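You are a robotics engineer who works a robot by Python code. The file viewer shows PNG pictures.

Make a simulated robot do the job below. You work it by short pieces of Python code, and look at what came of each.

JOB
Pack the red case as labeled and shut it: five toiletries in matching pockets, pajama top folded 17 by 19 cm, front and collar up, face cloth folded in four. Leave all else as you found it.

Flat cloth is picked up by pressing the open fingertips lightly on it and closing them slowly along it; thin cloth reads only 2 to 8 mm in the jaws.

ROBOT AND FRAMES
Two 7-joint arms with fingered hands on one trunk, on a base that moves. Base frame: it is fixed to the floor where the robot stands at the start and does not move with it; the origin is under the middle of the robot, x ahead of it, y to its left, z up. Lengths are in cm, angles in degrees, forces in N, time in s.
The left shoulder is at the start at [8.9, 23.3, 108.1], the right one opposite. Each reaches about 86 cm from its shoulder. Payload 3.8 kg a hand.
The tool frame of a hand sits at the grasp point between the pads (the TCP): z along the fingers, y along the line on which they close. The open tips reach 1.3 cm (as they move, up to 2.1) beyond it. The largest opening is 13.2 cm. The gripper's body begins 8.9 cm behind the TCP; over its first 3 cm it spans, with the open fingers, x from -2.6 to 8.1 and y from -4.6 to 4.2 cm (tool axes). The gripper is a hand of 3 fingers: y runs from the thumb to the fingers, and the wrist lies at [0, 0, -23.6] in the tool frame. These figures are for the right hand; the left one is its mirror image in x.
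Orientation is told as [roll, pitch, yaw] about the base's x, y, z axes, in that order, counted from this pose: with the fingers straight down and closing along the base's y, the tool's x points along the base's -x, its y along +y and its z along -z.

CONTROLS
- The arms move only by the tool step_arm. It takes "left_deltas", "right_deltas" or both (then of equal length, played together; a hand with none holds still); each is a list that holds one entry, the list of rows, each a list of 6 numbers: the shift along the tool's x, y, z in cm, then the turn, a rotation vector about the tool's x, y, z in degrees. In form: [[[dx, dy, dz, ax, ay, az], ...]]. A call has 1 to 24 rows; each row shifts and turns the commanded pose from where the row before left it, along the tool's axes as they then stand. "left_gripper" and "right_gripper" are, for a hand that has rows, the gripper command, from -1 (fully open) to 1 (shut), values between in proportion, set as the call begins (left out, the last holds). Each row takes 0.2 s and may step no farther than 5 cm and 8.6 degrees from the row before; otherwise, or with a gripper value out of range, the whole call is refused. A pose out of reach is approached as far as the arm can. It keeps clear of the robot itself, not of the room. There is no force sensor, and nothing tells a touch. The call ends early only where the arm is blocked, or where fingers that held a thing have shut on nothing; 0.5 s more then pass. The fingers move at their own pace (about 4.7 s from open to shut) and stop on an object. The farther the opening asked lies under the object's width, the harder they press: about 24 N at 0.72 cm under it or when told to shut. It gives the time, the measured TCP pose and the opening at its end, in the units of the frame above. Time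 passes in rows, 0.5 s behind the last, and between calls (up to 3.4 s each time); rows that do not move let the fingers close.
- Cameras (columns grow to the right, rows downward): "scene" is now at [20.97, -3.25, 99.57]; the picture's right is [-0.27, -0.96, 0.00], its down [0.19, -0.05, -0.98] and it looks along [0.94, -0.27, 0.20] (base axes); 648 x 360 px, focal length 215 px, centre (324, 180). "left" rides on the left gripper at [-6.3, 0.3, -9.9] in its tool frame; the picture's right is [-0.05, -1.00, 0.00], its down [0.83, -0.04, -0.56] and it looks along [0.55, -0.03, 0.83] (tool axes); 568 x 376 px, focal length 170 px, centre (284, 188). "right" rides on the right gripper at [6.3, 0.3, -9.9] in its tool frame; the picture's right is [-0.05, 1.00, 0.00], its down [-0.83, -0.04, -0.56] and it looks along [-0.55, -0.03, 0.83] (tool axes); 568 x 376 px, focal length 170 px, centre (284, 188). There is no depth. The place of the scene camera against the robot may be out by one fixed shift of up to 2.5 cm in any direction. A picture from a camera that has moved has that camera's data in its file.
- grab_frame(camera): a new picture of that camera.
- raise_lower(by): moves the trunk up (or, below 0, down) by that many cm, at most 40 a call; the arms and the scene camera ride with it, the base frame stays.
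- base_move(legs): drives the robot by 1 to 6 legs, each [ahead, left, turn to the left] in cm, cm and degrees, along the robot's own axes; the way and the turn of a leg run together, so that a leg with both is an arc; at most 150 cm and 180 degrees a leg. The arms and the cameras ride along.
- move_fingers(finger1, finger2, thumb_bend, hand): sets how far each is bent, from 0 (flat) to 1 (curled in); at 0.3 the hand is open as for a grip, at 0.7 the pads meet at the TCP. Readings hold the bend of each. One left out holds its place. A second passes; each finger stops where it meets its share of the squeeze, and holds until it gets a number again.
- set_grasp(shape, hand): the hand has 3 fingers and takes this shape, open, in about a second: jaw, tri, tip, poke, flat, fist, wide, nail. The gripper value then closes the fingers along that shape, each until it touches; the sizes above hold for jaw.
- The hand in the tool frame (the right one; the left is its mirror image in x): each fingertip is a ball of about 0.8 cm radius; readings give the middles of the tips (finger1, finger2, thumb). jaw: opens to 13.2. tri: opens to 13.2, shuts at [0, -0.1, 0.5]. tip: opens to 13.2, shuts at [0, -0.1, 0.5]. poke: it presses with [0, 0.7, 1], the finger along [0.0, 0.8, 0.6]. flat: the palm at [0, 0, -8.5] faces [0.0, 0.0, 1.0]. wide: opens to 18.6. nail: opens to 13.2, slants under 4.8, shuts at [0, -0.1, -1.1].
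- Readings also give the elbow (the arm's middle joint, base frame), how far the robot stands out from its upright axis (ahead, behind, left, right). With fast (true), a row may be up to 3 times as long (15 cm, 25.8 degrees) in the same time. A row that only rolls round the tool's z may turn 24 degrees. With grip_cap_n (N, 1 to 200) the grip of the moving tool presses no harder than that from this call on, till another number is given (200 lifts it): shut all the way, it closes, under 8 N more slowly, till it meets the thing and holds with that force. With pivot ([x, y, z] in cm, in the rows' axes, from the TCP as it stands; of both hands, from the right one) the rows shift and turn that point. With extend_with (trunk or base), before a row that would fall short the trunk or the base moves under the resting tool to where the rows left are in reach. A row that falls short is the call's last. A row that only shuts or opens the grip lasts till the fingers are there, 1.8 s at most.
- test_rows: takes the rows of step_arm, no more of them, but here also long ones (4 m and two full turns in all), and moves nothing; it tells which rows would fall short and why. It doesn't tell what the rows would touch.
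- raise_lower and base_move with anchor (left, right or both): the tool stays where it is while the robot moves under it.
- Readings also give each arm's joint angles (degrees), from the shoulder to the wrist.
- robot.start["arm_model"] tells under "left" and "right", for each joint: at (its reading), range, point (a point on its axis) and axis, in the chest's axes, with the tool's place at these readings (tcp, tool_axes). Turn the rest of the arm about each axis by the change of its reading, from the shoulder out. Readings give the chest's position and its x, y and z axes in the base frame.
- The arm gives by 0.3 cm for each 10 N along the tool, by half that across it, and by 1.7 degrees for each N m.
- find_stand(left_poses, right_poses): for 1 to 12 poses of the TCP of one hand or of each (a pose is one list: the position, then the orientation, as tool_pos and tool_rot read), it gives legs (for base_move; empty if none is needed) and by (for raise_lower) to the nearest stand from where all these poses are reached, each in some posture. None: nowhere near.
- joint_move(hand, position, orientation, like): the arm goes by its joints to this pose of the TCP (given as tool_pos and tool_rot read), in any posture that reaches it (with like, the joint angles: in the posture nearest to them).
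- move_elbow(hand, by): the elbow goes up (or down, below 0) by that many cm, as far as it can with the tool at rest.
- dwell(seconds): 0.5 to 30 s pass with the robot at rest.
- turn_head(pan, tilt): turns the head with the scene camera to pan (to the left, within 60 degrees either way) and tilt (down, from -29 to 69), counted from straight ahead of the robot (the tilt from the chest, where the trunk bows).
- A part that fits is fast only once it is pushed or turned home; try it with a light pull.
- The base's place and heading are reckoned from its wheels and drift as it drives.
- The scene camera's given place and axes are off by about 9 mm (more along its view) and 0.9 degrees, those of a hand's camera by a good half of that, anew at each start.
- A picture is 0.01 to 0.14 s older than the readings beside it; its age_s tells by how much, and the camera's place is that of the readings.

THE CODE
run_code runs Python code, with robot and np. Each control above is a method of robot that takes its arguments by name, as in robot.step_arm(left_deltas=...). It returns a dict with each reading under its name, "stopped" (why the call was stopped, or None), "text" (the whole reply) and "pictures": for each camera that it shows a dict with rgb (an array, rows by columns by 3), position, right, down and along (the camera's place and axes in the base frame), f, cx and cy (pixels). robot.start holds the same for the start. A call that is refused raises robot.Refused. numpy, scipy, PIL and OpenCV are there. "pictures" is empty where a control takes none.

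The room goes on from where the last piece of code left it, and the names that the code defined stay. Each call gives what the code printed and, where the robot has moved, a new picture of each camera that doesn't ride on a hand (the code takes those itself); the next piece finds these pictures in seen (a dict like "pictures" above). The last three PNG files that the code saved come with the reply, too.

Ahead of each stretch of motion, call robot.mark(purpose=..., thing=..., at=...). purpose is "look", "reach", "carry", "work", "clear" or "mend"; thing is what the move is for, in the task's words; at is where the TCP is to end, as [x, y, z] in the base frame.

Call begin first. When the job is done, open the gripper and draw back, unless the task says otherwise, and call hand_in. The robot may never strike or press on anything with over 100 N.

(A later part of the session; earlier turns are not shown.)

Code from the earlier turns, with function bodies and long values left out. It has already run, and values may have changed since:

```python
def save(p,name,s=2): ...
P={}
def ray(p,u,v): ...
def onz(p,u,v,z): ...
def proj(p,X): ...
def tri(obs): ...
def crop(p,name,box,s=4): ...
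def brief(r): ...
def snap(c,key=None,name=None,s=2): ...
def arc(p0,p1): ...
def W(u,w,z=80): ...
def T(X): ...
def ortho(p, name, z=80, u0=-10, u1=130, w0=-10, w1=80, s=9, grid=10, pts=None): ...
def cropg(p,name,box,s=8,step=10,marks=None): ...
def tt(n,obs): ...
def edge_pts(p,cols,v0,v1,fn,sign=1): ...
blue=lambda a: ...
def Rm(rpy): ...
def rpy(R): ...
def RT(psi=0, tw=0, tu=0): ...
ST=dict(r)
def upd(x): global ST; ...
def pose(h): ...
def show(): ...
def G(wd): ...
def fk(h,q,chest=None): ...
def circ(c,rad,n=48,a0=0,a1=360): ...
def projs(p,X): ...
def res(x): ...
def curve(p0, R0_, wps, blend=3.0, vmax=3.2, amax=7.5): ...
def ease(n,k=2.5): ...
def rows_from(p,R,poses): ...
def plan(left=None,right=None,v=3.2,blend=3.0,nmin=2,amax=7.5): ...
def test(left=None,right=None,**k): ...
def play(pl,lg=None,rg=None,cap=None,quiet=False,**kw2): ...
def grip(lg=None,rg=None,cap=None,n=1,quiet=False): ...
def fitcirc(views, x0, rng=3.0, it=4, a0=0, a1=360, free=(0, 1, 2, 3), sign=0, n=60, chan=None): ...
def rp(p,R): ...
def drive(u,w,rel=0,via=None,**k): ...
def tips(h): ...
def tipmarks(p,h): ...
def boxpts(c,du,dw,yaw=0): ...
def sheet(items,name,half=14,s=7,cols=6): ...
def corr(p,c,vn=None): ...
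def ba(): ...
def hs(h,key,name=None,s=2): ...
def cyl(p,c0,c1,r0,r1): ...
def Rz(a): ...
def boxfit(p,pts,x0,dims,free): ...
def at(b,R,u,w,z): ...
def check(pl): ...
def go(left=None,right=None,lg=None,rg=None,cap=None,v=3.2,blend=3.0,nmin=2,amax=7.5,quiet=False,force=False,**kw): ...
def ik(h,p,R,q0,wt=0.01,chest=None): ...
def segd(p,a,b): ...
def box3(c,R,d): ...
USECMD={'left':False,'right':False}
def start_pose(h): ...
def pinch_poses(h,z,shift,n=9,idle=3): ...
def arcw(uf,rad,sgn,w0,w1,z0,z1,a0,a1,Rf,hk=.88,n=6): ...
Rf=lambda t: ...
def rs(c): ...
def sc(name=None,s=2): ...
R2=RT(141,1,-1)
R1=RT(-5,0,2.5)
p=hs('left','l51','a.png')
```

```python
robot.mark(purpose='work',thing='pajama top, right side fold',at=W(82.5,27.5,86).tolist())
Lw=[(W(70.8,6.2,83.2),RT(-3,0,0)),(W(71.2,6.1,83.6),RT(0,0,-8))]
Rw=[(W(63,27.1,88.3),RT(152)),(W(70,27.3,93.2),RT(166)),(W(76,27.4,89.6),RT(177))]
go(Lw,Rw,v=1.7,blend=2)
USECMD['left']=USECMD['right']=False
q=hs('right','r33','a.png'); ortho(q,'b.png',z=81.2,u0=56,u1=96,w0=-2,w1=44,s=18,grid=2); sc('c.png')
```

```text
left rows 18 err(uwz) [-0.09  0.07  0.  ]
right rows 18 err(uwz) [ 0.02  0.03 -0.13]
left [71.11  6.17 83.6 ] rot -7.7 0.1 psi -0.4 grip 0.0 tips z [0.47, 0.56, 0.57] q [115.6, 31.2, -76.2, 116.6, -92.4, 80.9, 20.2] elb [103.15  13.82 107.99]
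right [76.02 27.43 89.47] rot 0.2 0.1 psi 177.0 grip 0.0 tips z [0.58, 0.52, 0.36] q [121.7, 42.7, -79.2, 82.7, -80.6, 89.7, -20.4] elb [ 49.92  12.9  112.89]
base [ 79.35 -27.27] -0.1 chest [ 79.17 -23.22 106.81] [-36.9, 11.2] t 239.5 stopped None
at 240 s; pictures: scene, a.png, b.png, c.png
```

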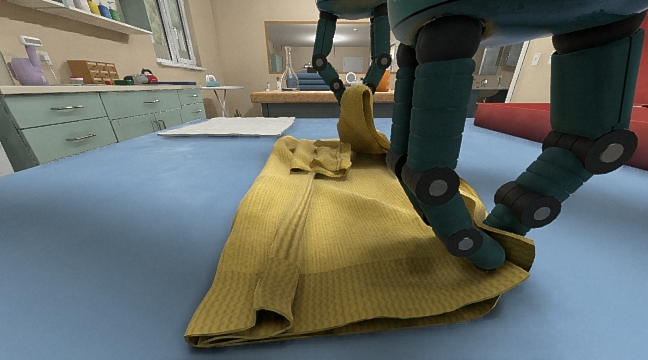

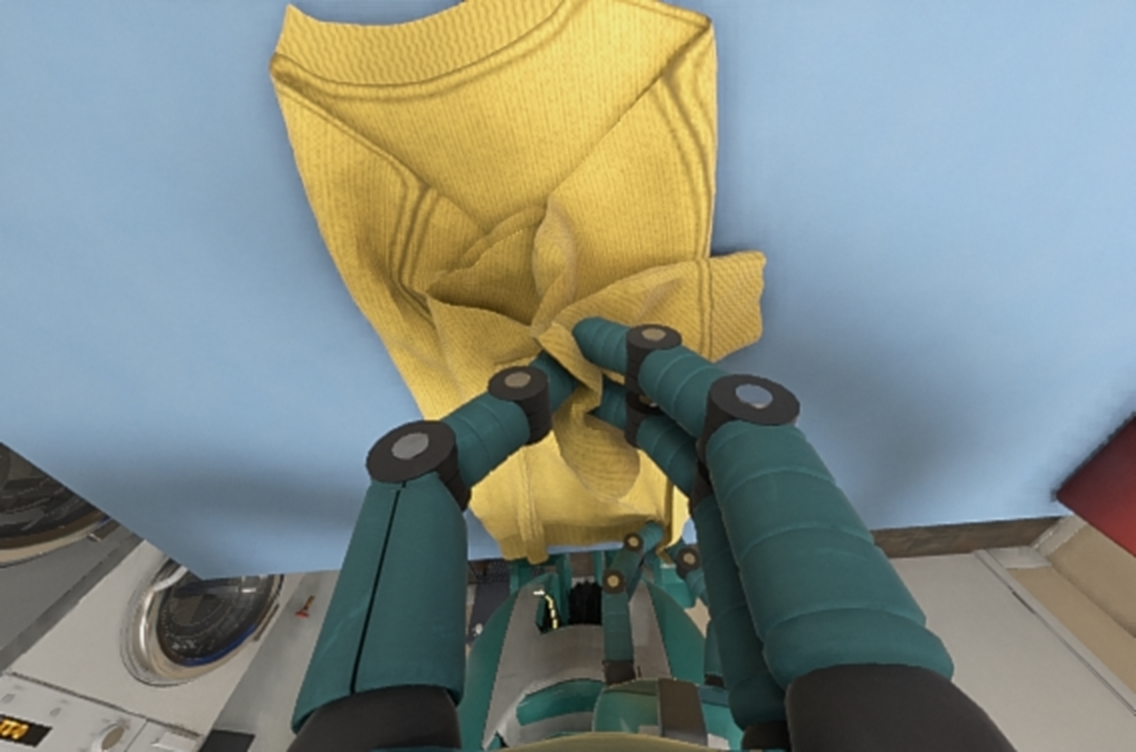

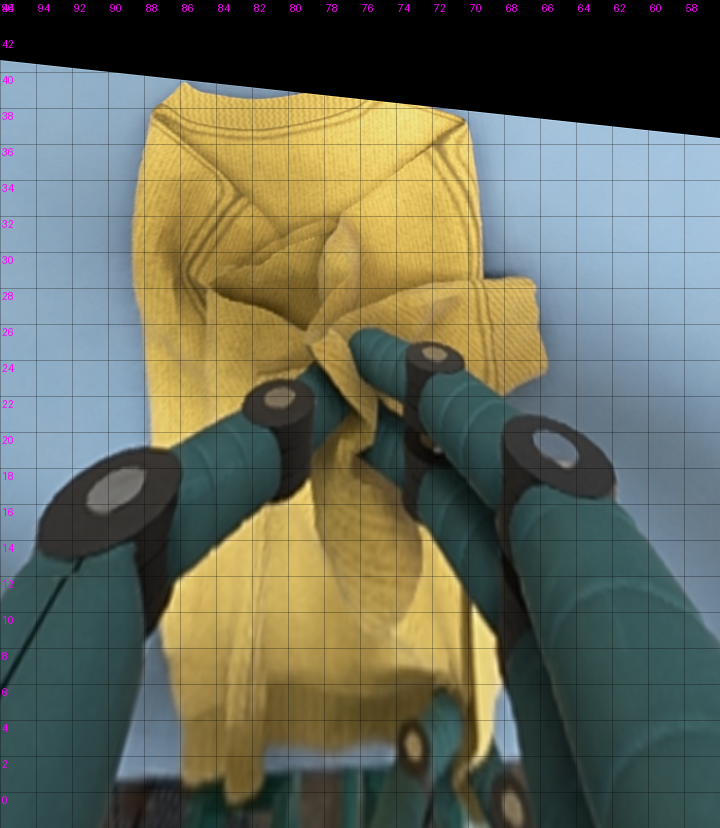

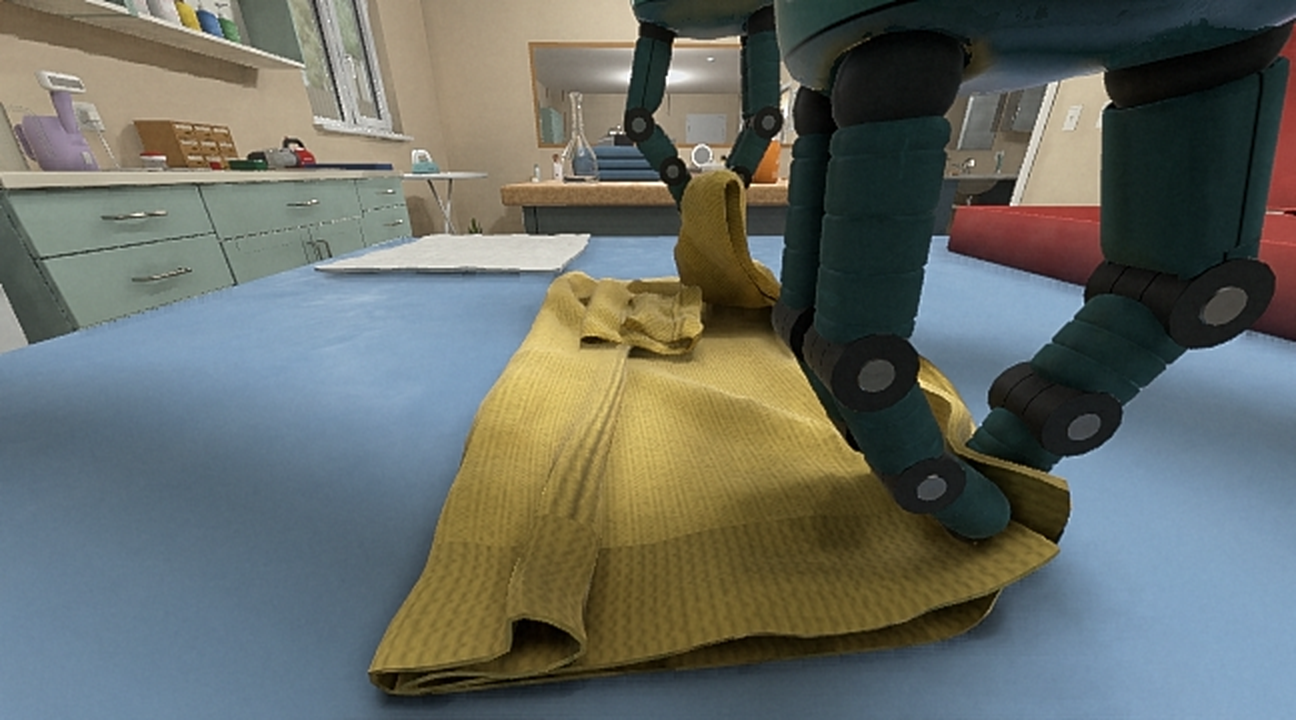

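```python
go([(W(73.6,6.1,83.5),RT(2,0,-20))],[(W(80,27.5,88.2),RT(182)),(W(83.3,27.6,86.3),RT(185))],v=1.2,blend=2)
q=hs('right','r34','a.png'); ortho(q,'b.png',z=81.6,u0=56,u1=96,w0=-2,w1=44,s=18,grid=2); p=hs('left','l52'); ortho(p,'c.png',z=81.4,u0=60,u1=92,w0=-2,w1=18,s=24,grid=2)
```

```text
left rows 10 err(uwz) [ 0.02  0.   -0.01]
right rows 10 err(uwz) [-0.01 -0.04 -0.03]
left [73.62  6.1  83.49] rot -20.0 0.4 psi 2.1 grip 0.0 tips z [0.47, 0.56, 0.57] q [107.6, 43.2, -73.2, 128.6, -100.1, 71.7, 22.0] elb [110.83  12.77 105.59]
right [83.29 27.56 86.27] rot 0.0 -0.3 psi -175.1 grip 0.0 tips z [0.58, 0.52, 0.36] q [121.1, 29.8, -80.1, 71.5, -82.9, 87.8, -27.1] elb [ 56.86  13.69 110.71]
base [ 79.34 -27.26] -0.1 chest [ 79.17 -23.21 106.81] [-36.9, 11.2] t 241.9 stopped None
at 243 s; pictures: scene, a.png, b.png, c.png
```

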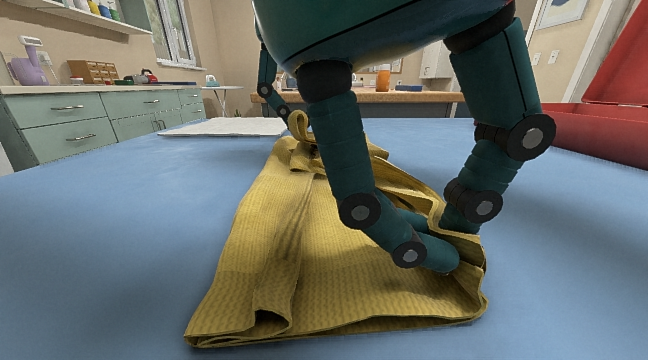

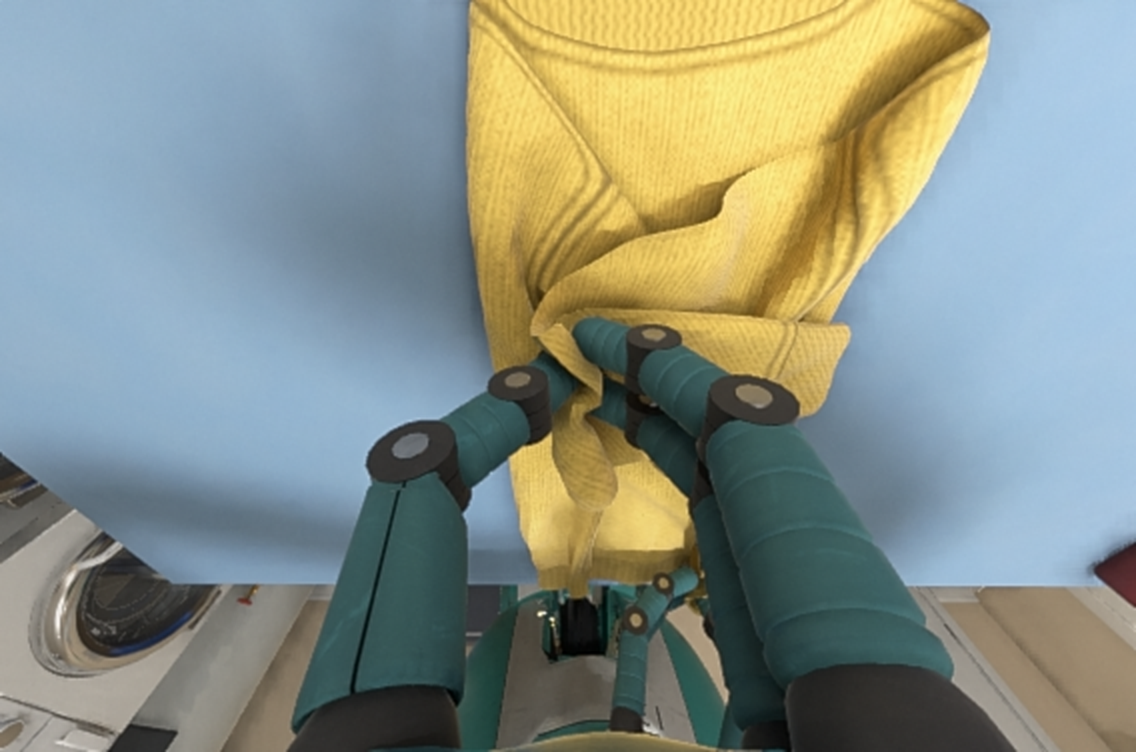

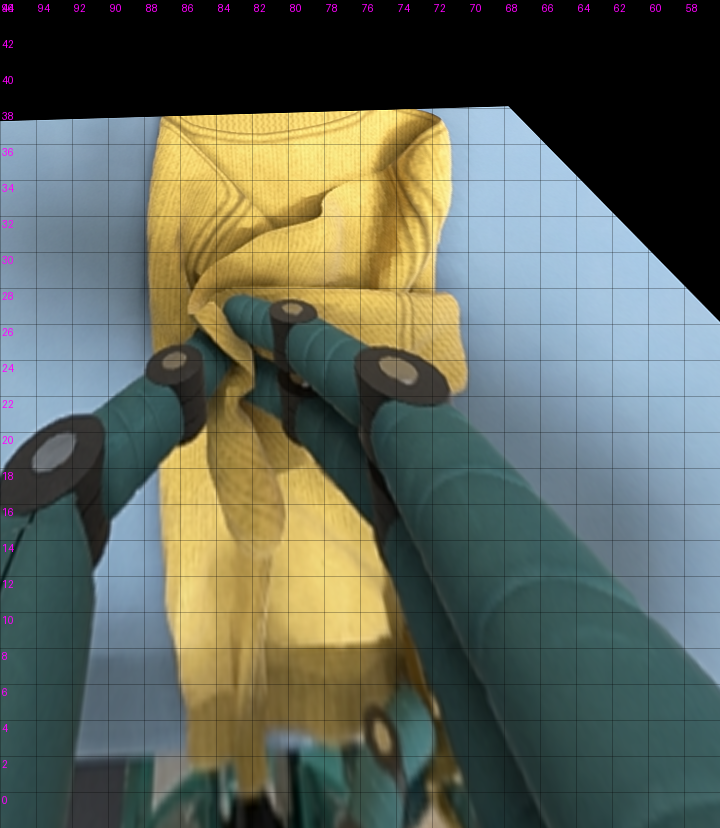

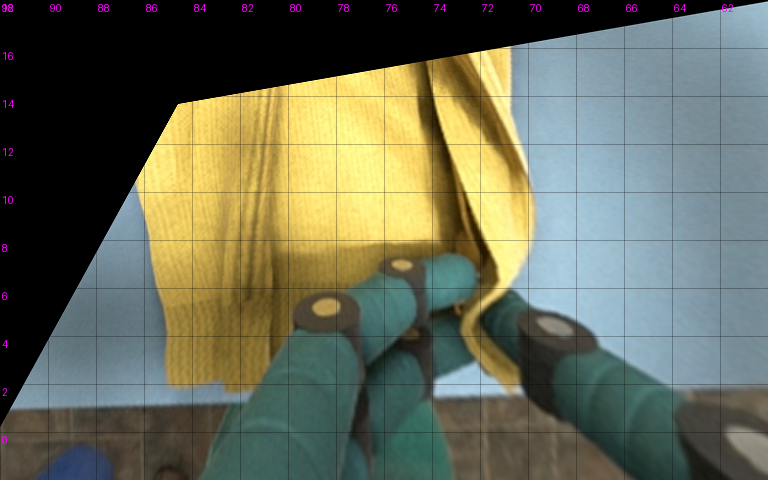

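```python
robot.mark(purpose='clear',thing='pajama top',at=W(72,36,95).tolist())
go([(W(74.6,5.6,83.3),RT(2,0,-12)),(W(77.6,5.4,83.2),RT(2,0,-4))],[(W(83.9,27.6,86.4),RT(185))],lg=2.4,rg=3.0,v=.7,nmin=7,quiet=True)
go([(W(78.5,6,88),RT(0)),(W(92,20,98),RT(0))],[(W(83.9,27.8,91),RT(185)),(W(66,31,98),RT(180))],lg=5,rg=5,v=2.8,blend=3)
p=hs('left','l53'); S=sc('c.png'); ortho(p,'a.png',z=81.6,u0=60,u1=105,w0=-2,w1=45,s=18,grid=2)
q=hs('right','r35'); ortho(q,'b.png',z=81.6,u0=60,u1=105,w0=-2,w1=45,s=18,grid=2)
```

```text
left rows 12 err(uwz) [0.04 0.   0.02]
right rows 12 err(uwz) [-0.07 -0.11 -0.04]
left [92.04 20.   98.02] rot 0.0 0.2 psi 0.2 grip 4.99 tips z [0.5, 0.5, 0.46] q [120.4, 62.8, -65.5, 105.2, -73.9, 101.1, -17.7] elb [118.78   8.41 115.2 ]
right [65.93 30.89 97.96] rot 0.1 0.0 psi 179.9 grip 4.99 tips z [0.43, 0.51, 0.41] q [126.0, 53.9, -76.4, 76.8, -76.6, 98.8, -37.8] elb [ 44.6   10.67 116.4 ]
base [ 79.35 -27.27] -0.1 chest [ 79.16 -23.2  106.76] [-36.9, 11.2] t 248.9 stopped None
at 249 s; pictures: scene, c.png, a.png, b.png
```

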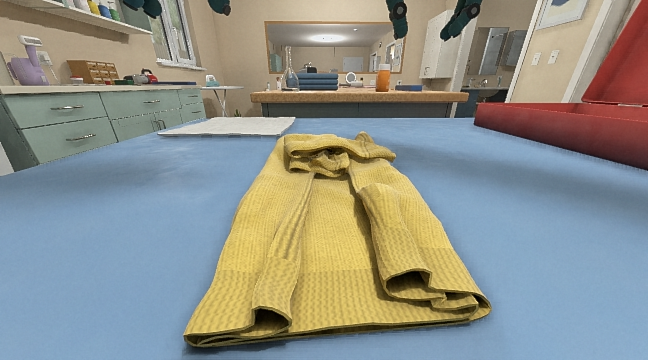

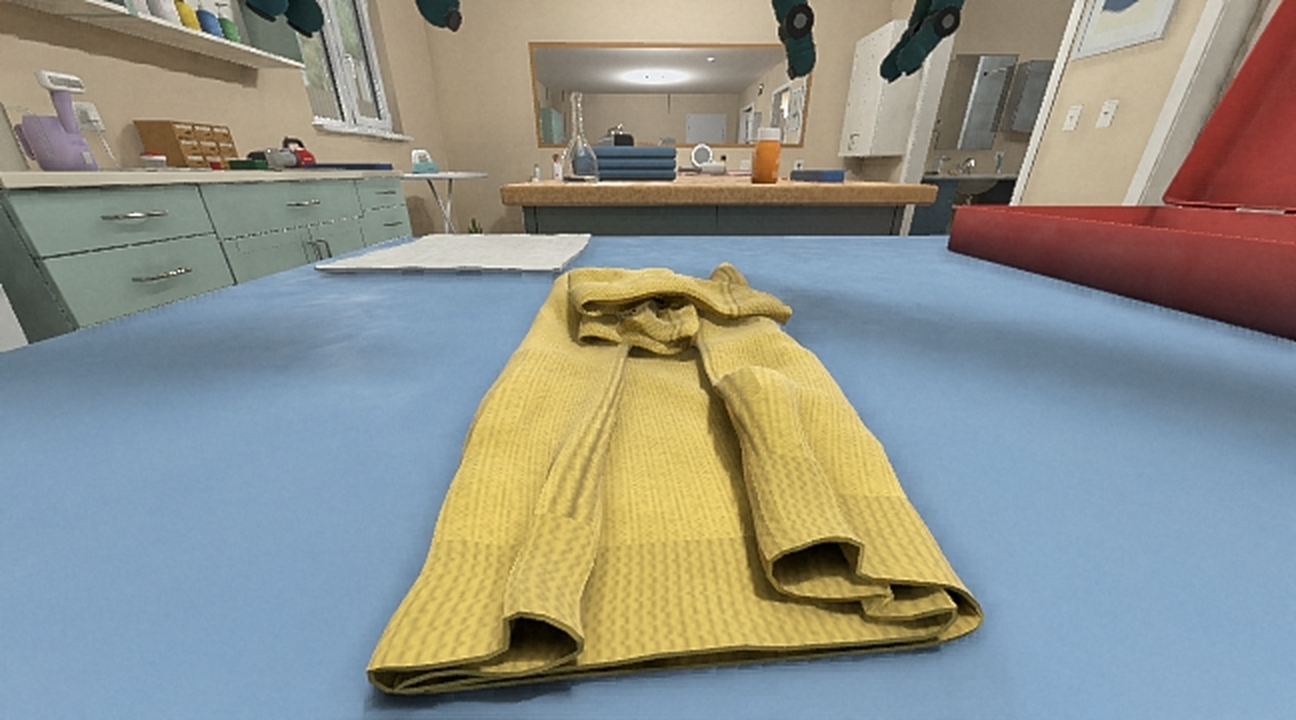

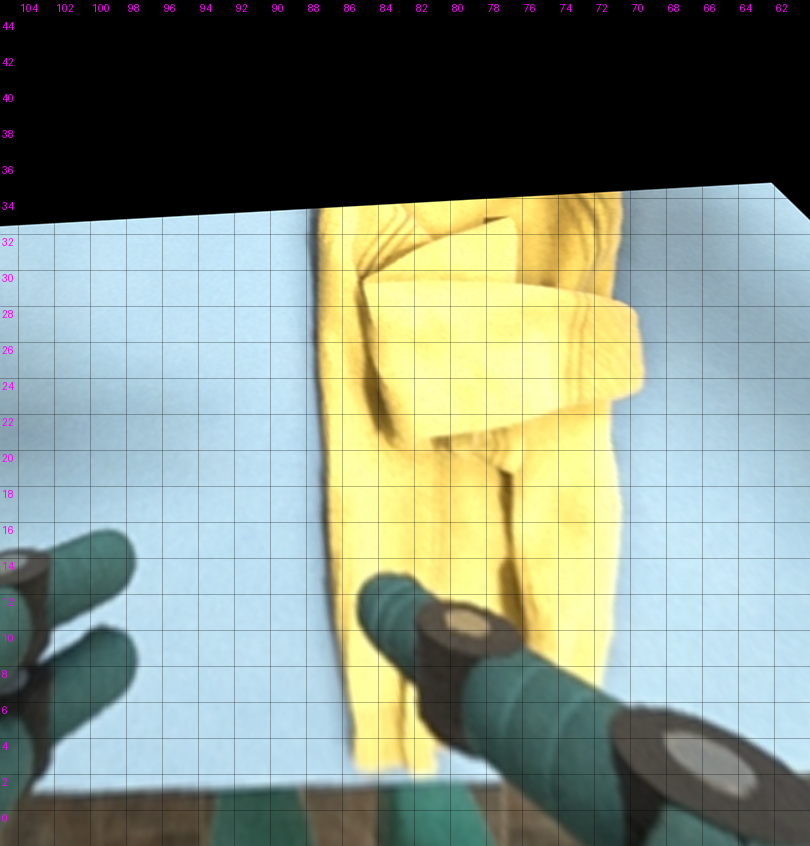

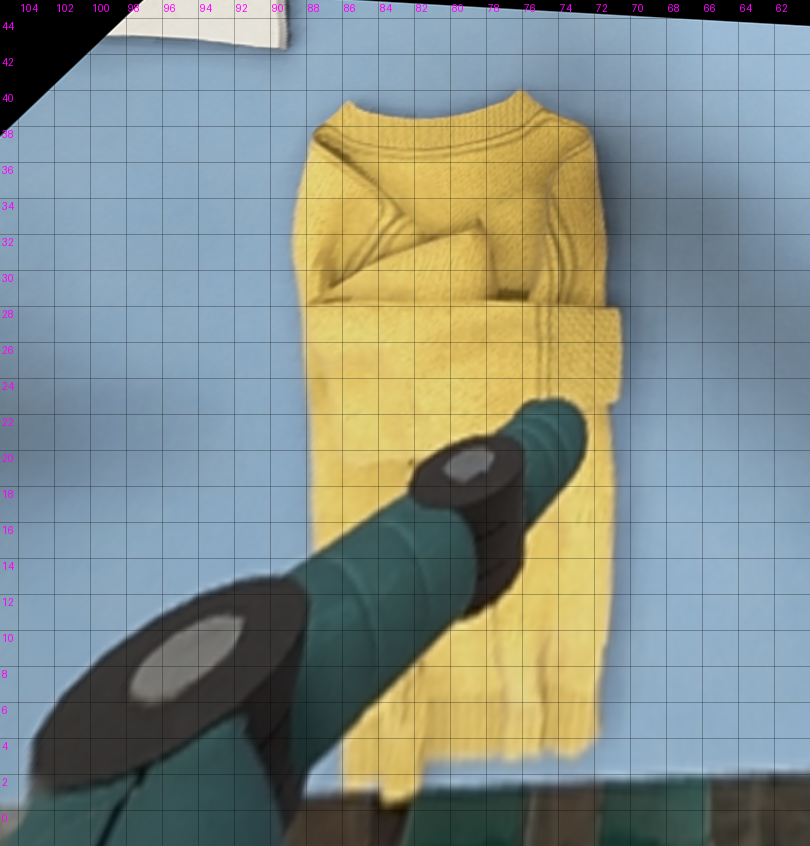

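```python
robot.mark(purpose='work',thing='pajama top, slide the hem over the table edge',at=W(78.7,6.4,81.9).tolist())
R1=RT(0,0,2)
go([(W(78.8,11.5,88),R1),(W(78.8,11.2,81.7),R1)],lg=0.6,v=2.4,blend=3)
USECMD['left']=True
go([(W(78.8,6.5,81.7),R1)],v=.7)
q=hs('right','r36'); ortho(q,'b.png',z=81.6,u0=60,u1=105,w0=-8,w1=42,s=16,grid=2); hs('left','l54','a.png')
```

```text
left rows 13 err(uwz) [-0.06 -0.02  0.24]
left [78.74 11.18 81.94] rot 1.9 -0.5 psi 0.0 grip 0.59 tips z [0.48, 0.43, 0.37] q [114.0, 39.0, -79.0, 114.4, -90.6, 87.0, 10.3] elb [107.57  13.38 108.11]
right [65.92 30.85 97.99] rot 0.2 0.0 psi 179.9 grip 4.99 tips z [0.43, 0.51, 0.41] q [125.9, 53.8, -76.4, 76.7, -76.7, 98.8, -37.8] elb [ 44.69  10.66 116.5 ]
base [ 79.35 -27.27] -0.1 chest [ 79.16 -23.27 106.82] [-36.9, 11.2] t 251.7 stopped None
left rows 10 err(uwz) [-0.08  0.17  0.25]
left [78.72  6.67 81.95] rot 1.8 -0.7 psi 0.2 grip 0.59 tips z [0.48, 0.43, 0.41] q [114.0, 37.7, -78.7, 122.4, -91.4, 87.4, 19.6] elb [107.01  13.54 107.98]
right [65.93 30.88 97.96] rot 0.2 0.0 psi 179.9 grip 4.99 tips z [0.43, 0.51, 0.41] q [126.0, 53.8, -76.4, 76.7, -76.6, 98.8, -37.8] elb [ 44.69  10.66 116.5 ]
base [ 79.34 -27.26] -0.1 chest [ 79.16 -23.23 106.8 ] [-36.9, 11.2] t 254.1 stopped None
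at 255 s; pictures: scene, b.png, a.png
```

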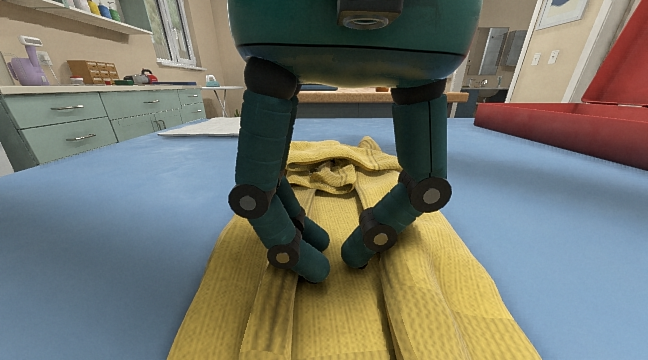

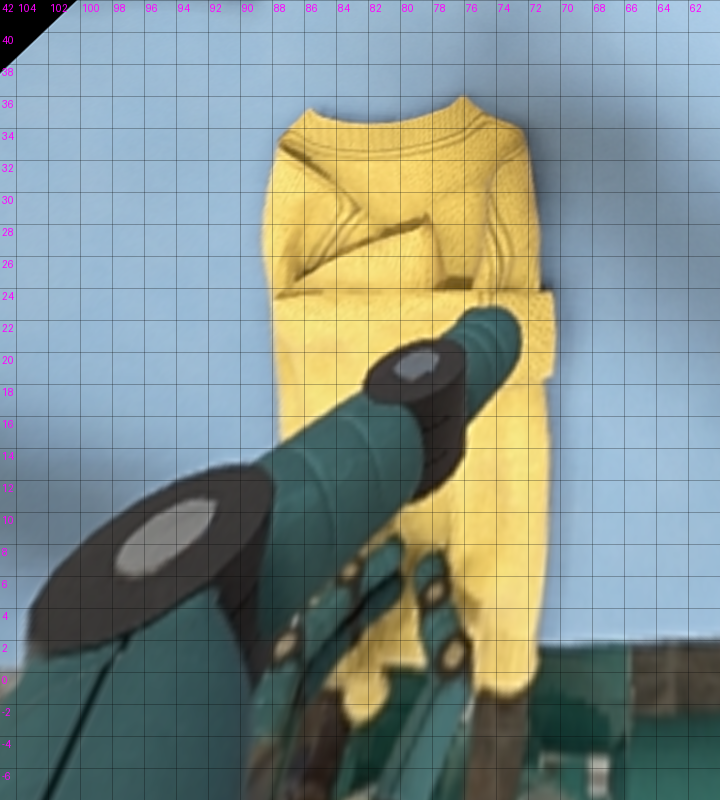

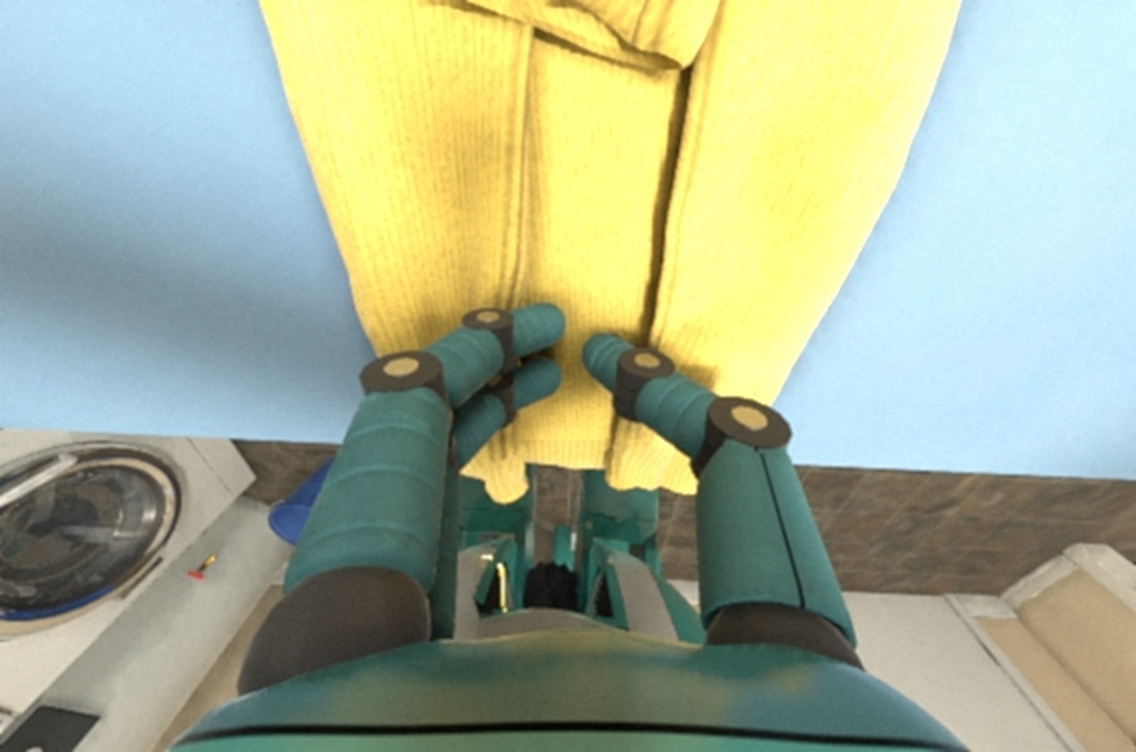

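```python
import inspect
show()
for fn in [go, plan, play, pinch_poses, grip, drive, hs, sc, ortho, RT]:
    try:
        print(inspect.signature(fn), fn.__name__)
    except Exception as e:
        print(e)
p=sc('s_a.png')
r=hs('right','r37','r_a.png')
l=hs('left','l55','l_a.png')
print(ST.keys())
```

```text
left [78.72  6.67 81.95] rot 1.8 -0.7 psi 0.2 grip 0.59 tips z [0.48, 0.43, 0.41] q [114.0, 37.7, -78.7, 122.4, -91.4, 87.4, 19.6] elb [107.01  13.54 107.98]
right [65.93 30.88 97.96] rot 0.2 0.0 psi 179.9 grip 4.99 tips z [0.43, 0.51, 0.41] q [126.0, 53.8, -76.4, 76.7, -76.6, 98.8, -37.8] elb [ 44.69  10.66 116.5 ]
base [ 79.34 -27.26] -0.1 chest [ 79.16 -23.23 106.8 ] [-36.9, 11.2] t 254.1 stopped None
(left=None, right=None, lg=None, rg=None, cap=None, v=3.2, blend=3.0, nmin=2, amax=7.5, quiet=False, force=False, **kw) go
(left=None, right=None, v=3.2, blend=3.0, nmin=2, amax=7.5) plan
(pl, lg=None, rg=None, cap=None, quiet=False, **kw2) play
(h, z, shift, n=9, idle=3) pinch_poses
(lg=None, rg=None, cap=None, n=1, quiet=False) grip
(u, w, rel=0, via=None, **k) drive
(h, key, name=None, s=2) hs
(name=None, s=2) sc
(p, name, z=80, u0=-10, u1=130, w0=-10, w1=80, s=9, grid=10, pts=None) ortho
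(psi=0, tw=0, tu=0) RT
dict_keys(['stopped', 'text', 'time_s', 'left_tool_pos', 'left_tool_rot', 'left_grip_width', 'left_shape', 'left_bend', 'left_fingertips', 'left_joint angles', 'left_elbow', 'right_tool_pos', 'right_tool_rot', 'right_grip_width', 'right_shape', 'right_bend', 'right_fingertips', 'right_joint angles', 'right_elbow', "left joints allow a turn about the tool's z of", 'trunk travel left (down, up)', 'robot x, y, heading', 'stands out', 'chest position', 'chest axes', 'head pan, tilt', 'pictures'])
at 255 s; pictures: s_a.png, r_a.png, l_a.png
```

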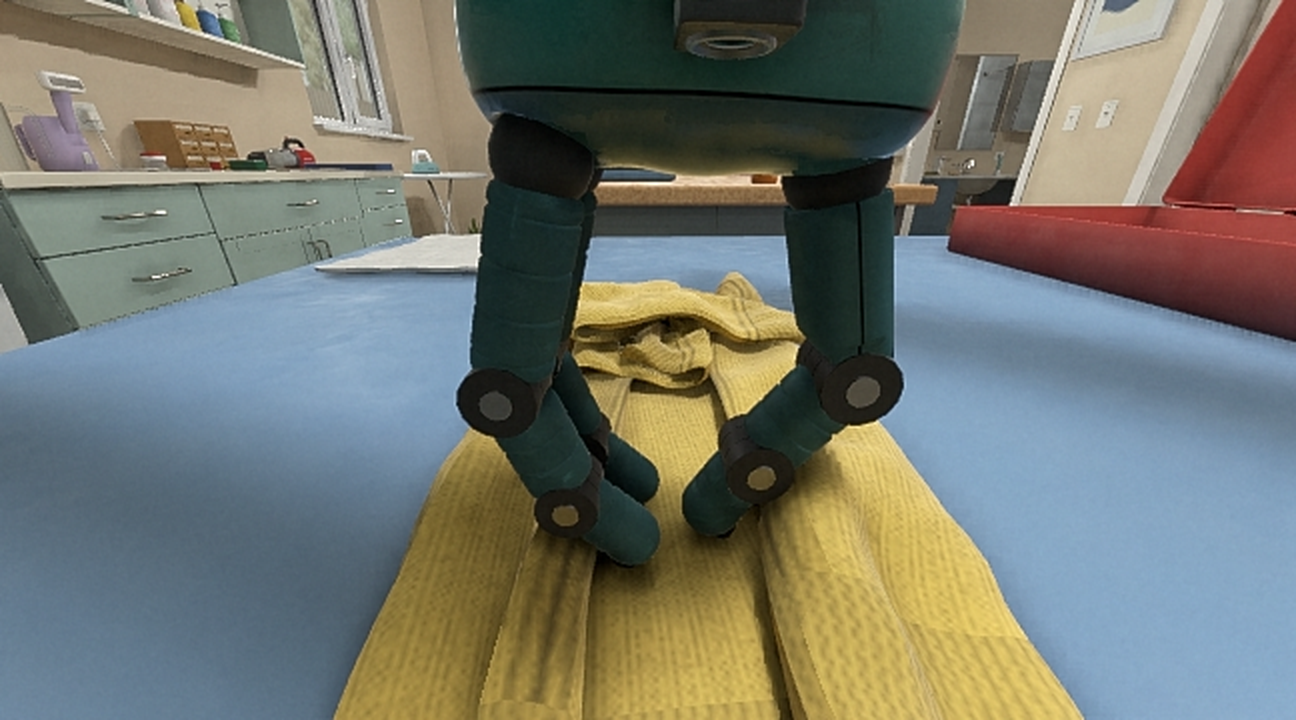

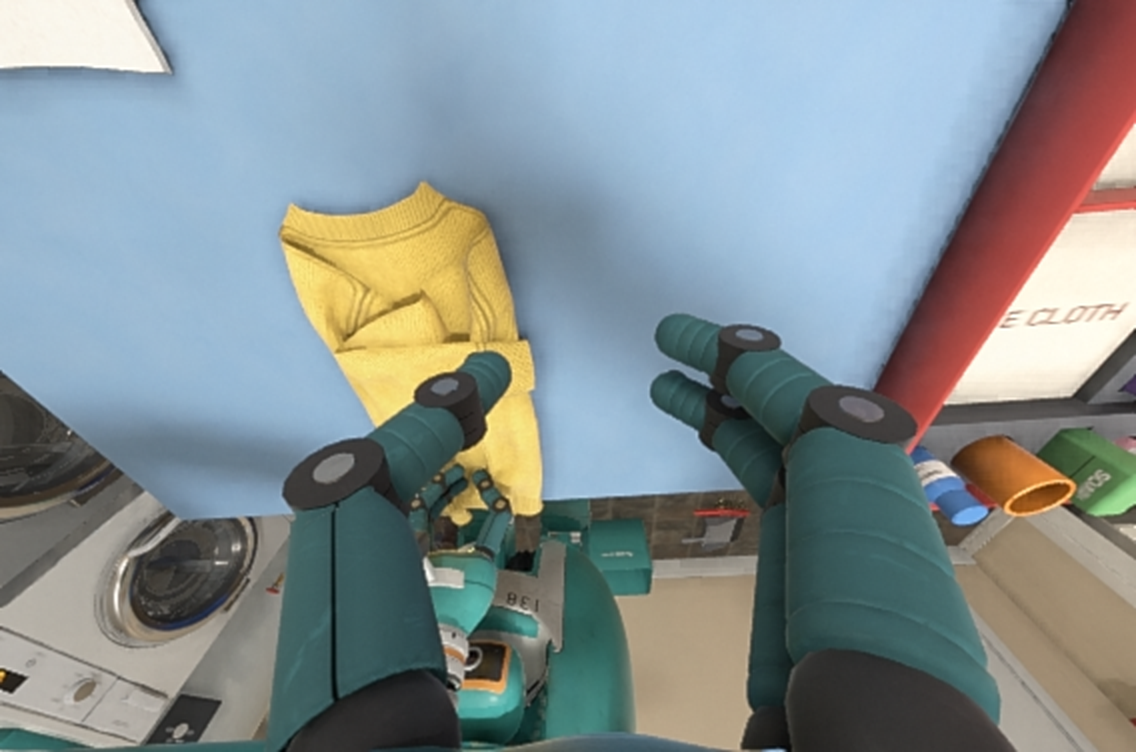

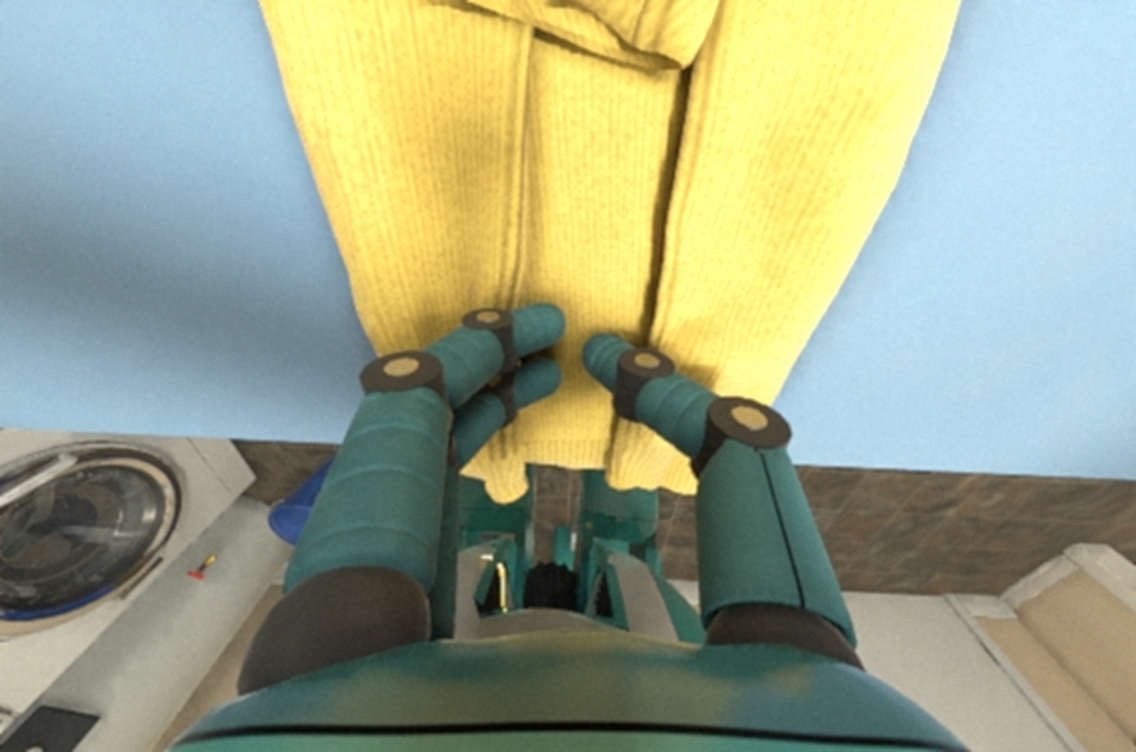

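```python
for tu in [0,5,10]:
    pl=plan(left=[(W(78.7,7,88),RT(10)),(W(85.3,31,90),RT(90,tu=-tu))], right=[(W(73.6,31,90),RT(90,tu=tu))])
    try:
        print(tu, check(pl))
    except Exception as e:
        print(tu,'ERR',e)
ortho(P['r37'],'o1.png',z=81.5,u0=62,u1=98,w0=10,w1=44,s=26,grid=2)
```

```text
0 (True, 'every row is in reach')
5 (True, 'every row is in reach')
10 (True, 'every row is in reach')
at 255 s; pictures: scene, o1.png
```

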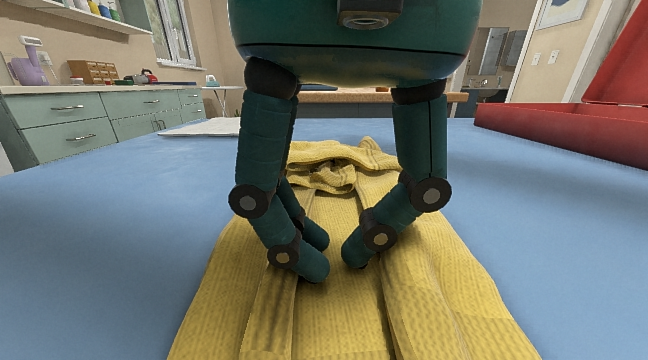

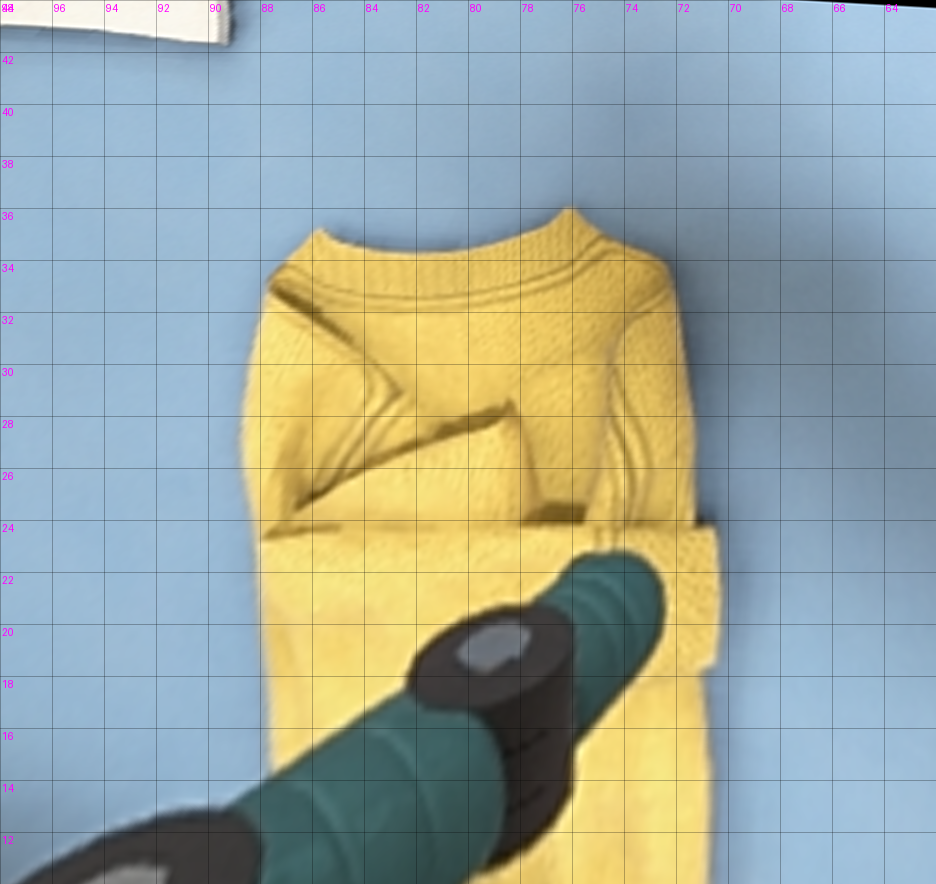

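```python
for d in [11,10,9,8,7,5]:
    pl=plan(left=[(W(78.7,7,88),RT(10)),(W(79.5+d/2,31,90),RT(90))], right=[(W(79.5-d/2,31,90),RT(90))])
    print(d, check(pl))
```

```text
11 (True, 'every row is in reach')
10 (True, 'every row is in reach')
9 (True, 'every row is in reach')
8 (True, 'every row is in reach')
7 (False, 'right hand would fall short: row 14, 15 (row 14: the arm would meet the other arm; short by 0.4 cm and 2.0 degrees; another posture of the arm reaches the last pose; with extend_with the robot looks for a place from which the rows are in reach)')
5 (True, 'every row is in reach')
at 255 s; pictures: scene
```

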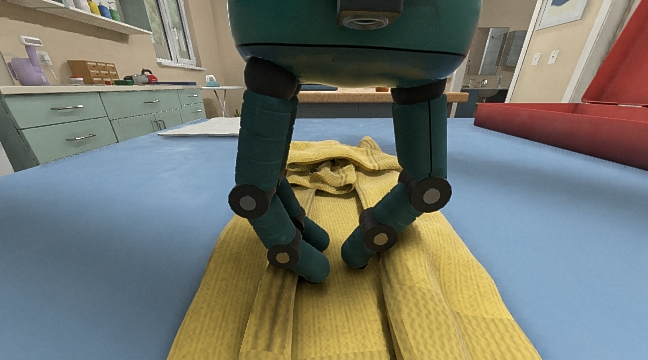

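```python
robot.mark(purpose='reach',thing='pajama top',at=W(85.3,31.5,82).tolist())
go(left=[(W(78.7,6.7,87),RT(5)),(W(83,18,91),RT(45)),(W(85.3,31.3,89),RT(90,tw=0,tu=-4))], right=[(W(73.8,31.3,89),RT(90,tu=4))],lg=5.6,rg=5.6)
USECMD['left']=False
l=hs('left','l56','l_a.png'); r=hs('right','r38','r_a.png'); p=sc('s_a.png')
```

```text
left rows 16 err(uwz) [-0.02  0.03  0.  ]
right rows 16 err(uwz) [0.08 0.02 0.  ]
left [85.28 31.33 89.  ] rot 0.0 4.0 psi 89.7 grip 5.61 tips z [0.51, 0.5, 0.42] q [116.5, 44.6, -74.5, 75.9, -82.8, 89.1, 56.8] elb [110.28  12.69 111.09]
right [73.88 31.32 89.  ] rot -0.1 -4.3 psi 90.0 grip 5.55 tips z [0.51, 0.56, 0.37] q [120.9, 44.7, -81.9, 75.5, -77.7, 84.5, 56.9] elb [ 48.7   12.62 113.  ]
base [ 79.35 -27.27] -0.1 chest [ 79.16 -23.3  107.1 ] [-36.9, 11.2] t 258.4 stopped None
at 258 s; pictures: scene, l_a.png, r_a.png, s_a.png
```

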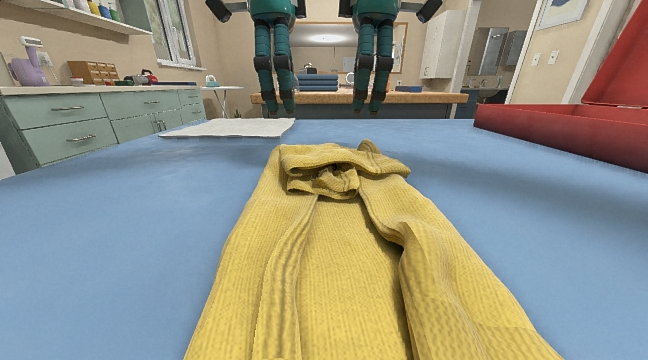

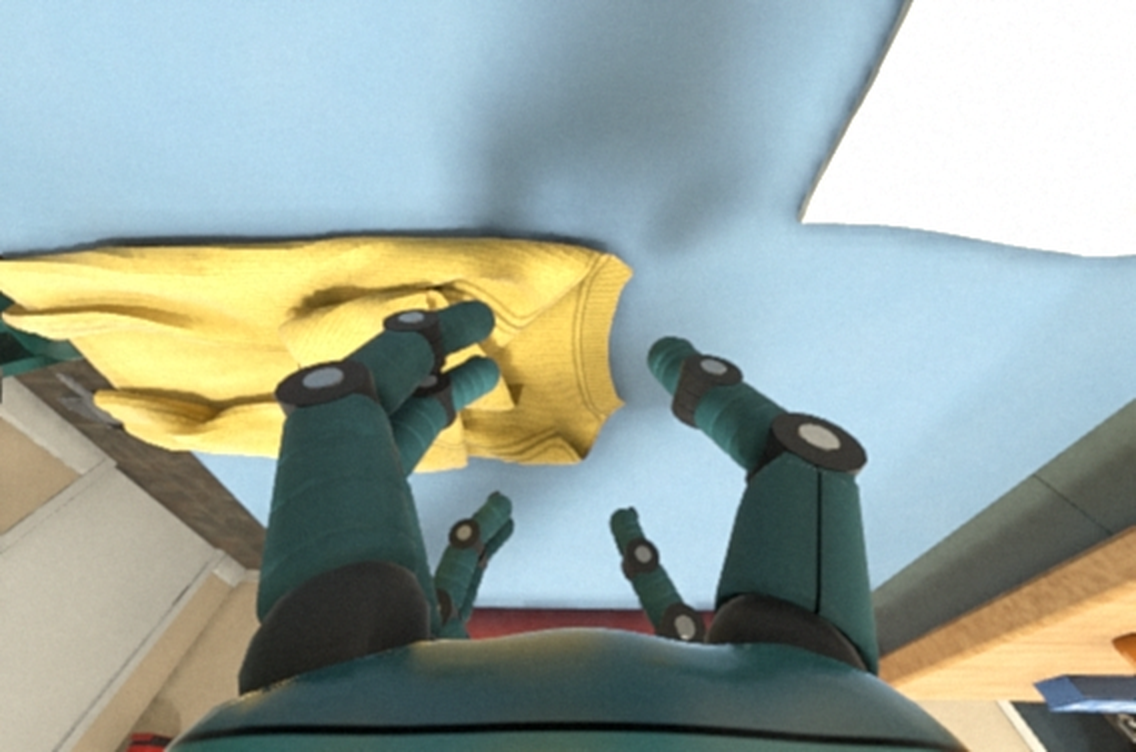

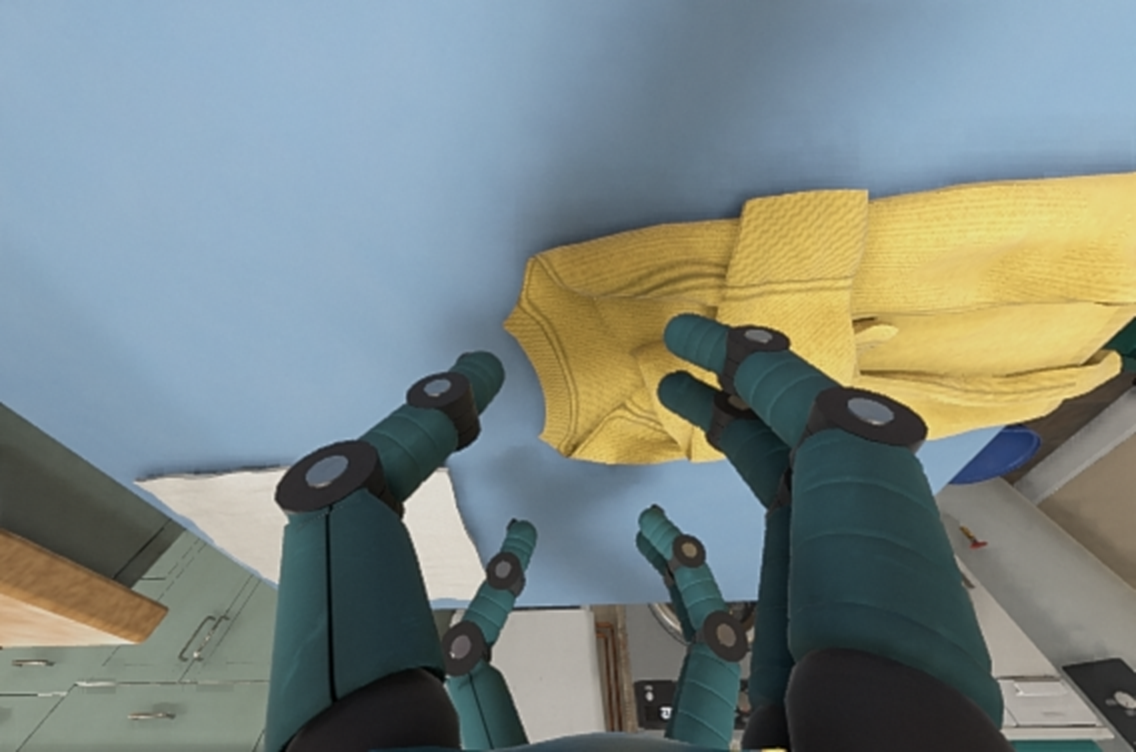

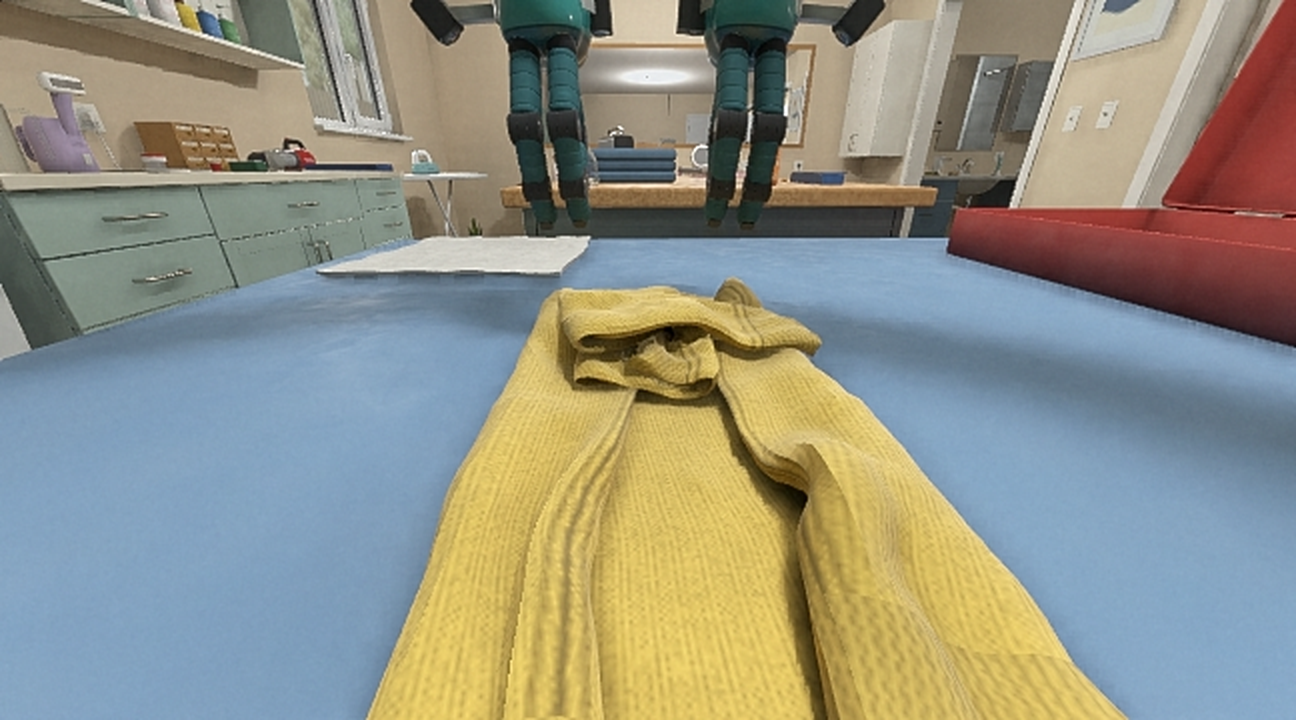

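```python
ortho(P['l56'],'o1.png',z=81.2,u0=66,u1=94,w0=-6,w1=40,s=20,grid=2)
ortho(P['r38'],'o2.png',z=81.2,u0=66,u1=94,w0=-6,w1=40,s=20,grid=2)
from PIL import Image
a=Image.open('o1.png');b=Image.open('o2.png');c=Image.new('RGB',(a.width*2,a.height));c.paste(a,(0,0));c.paste(b,(a.width,0));c.save('o3.png')
import os; os.remove('o1.png'); os.remove('o2.png')
```

```text
at 258 s; pictures: o3.png
```

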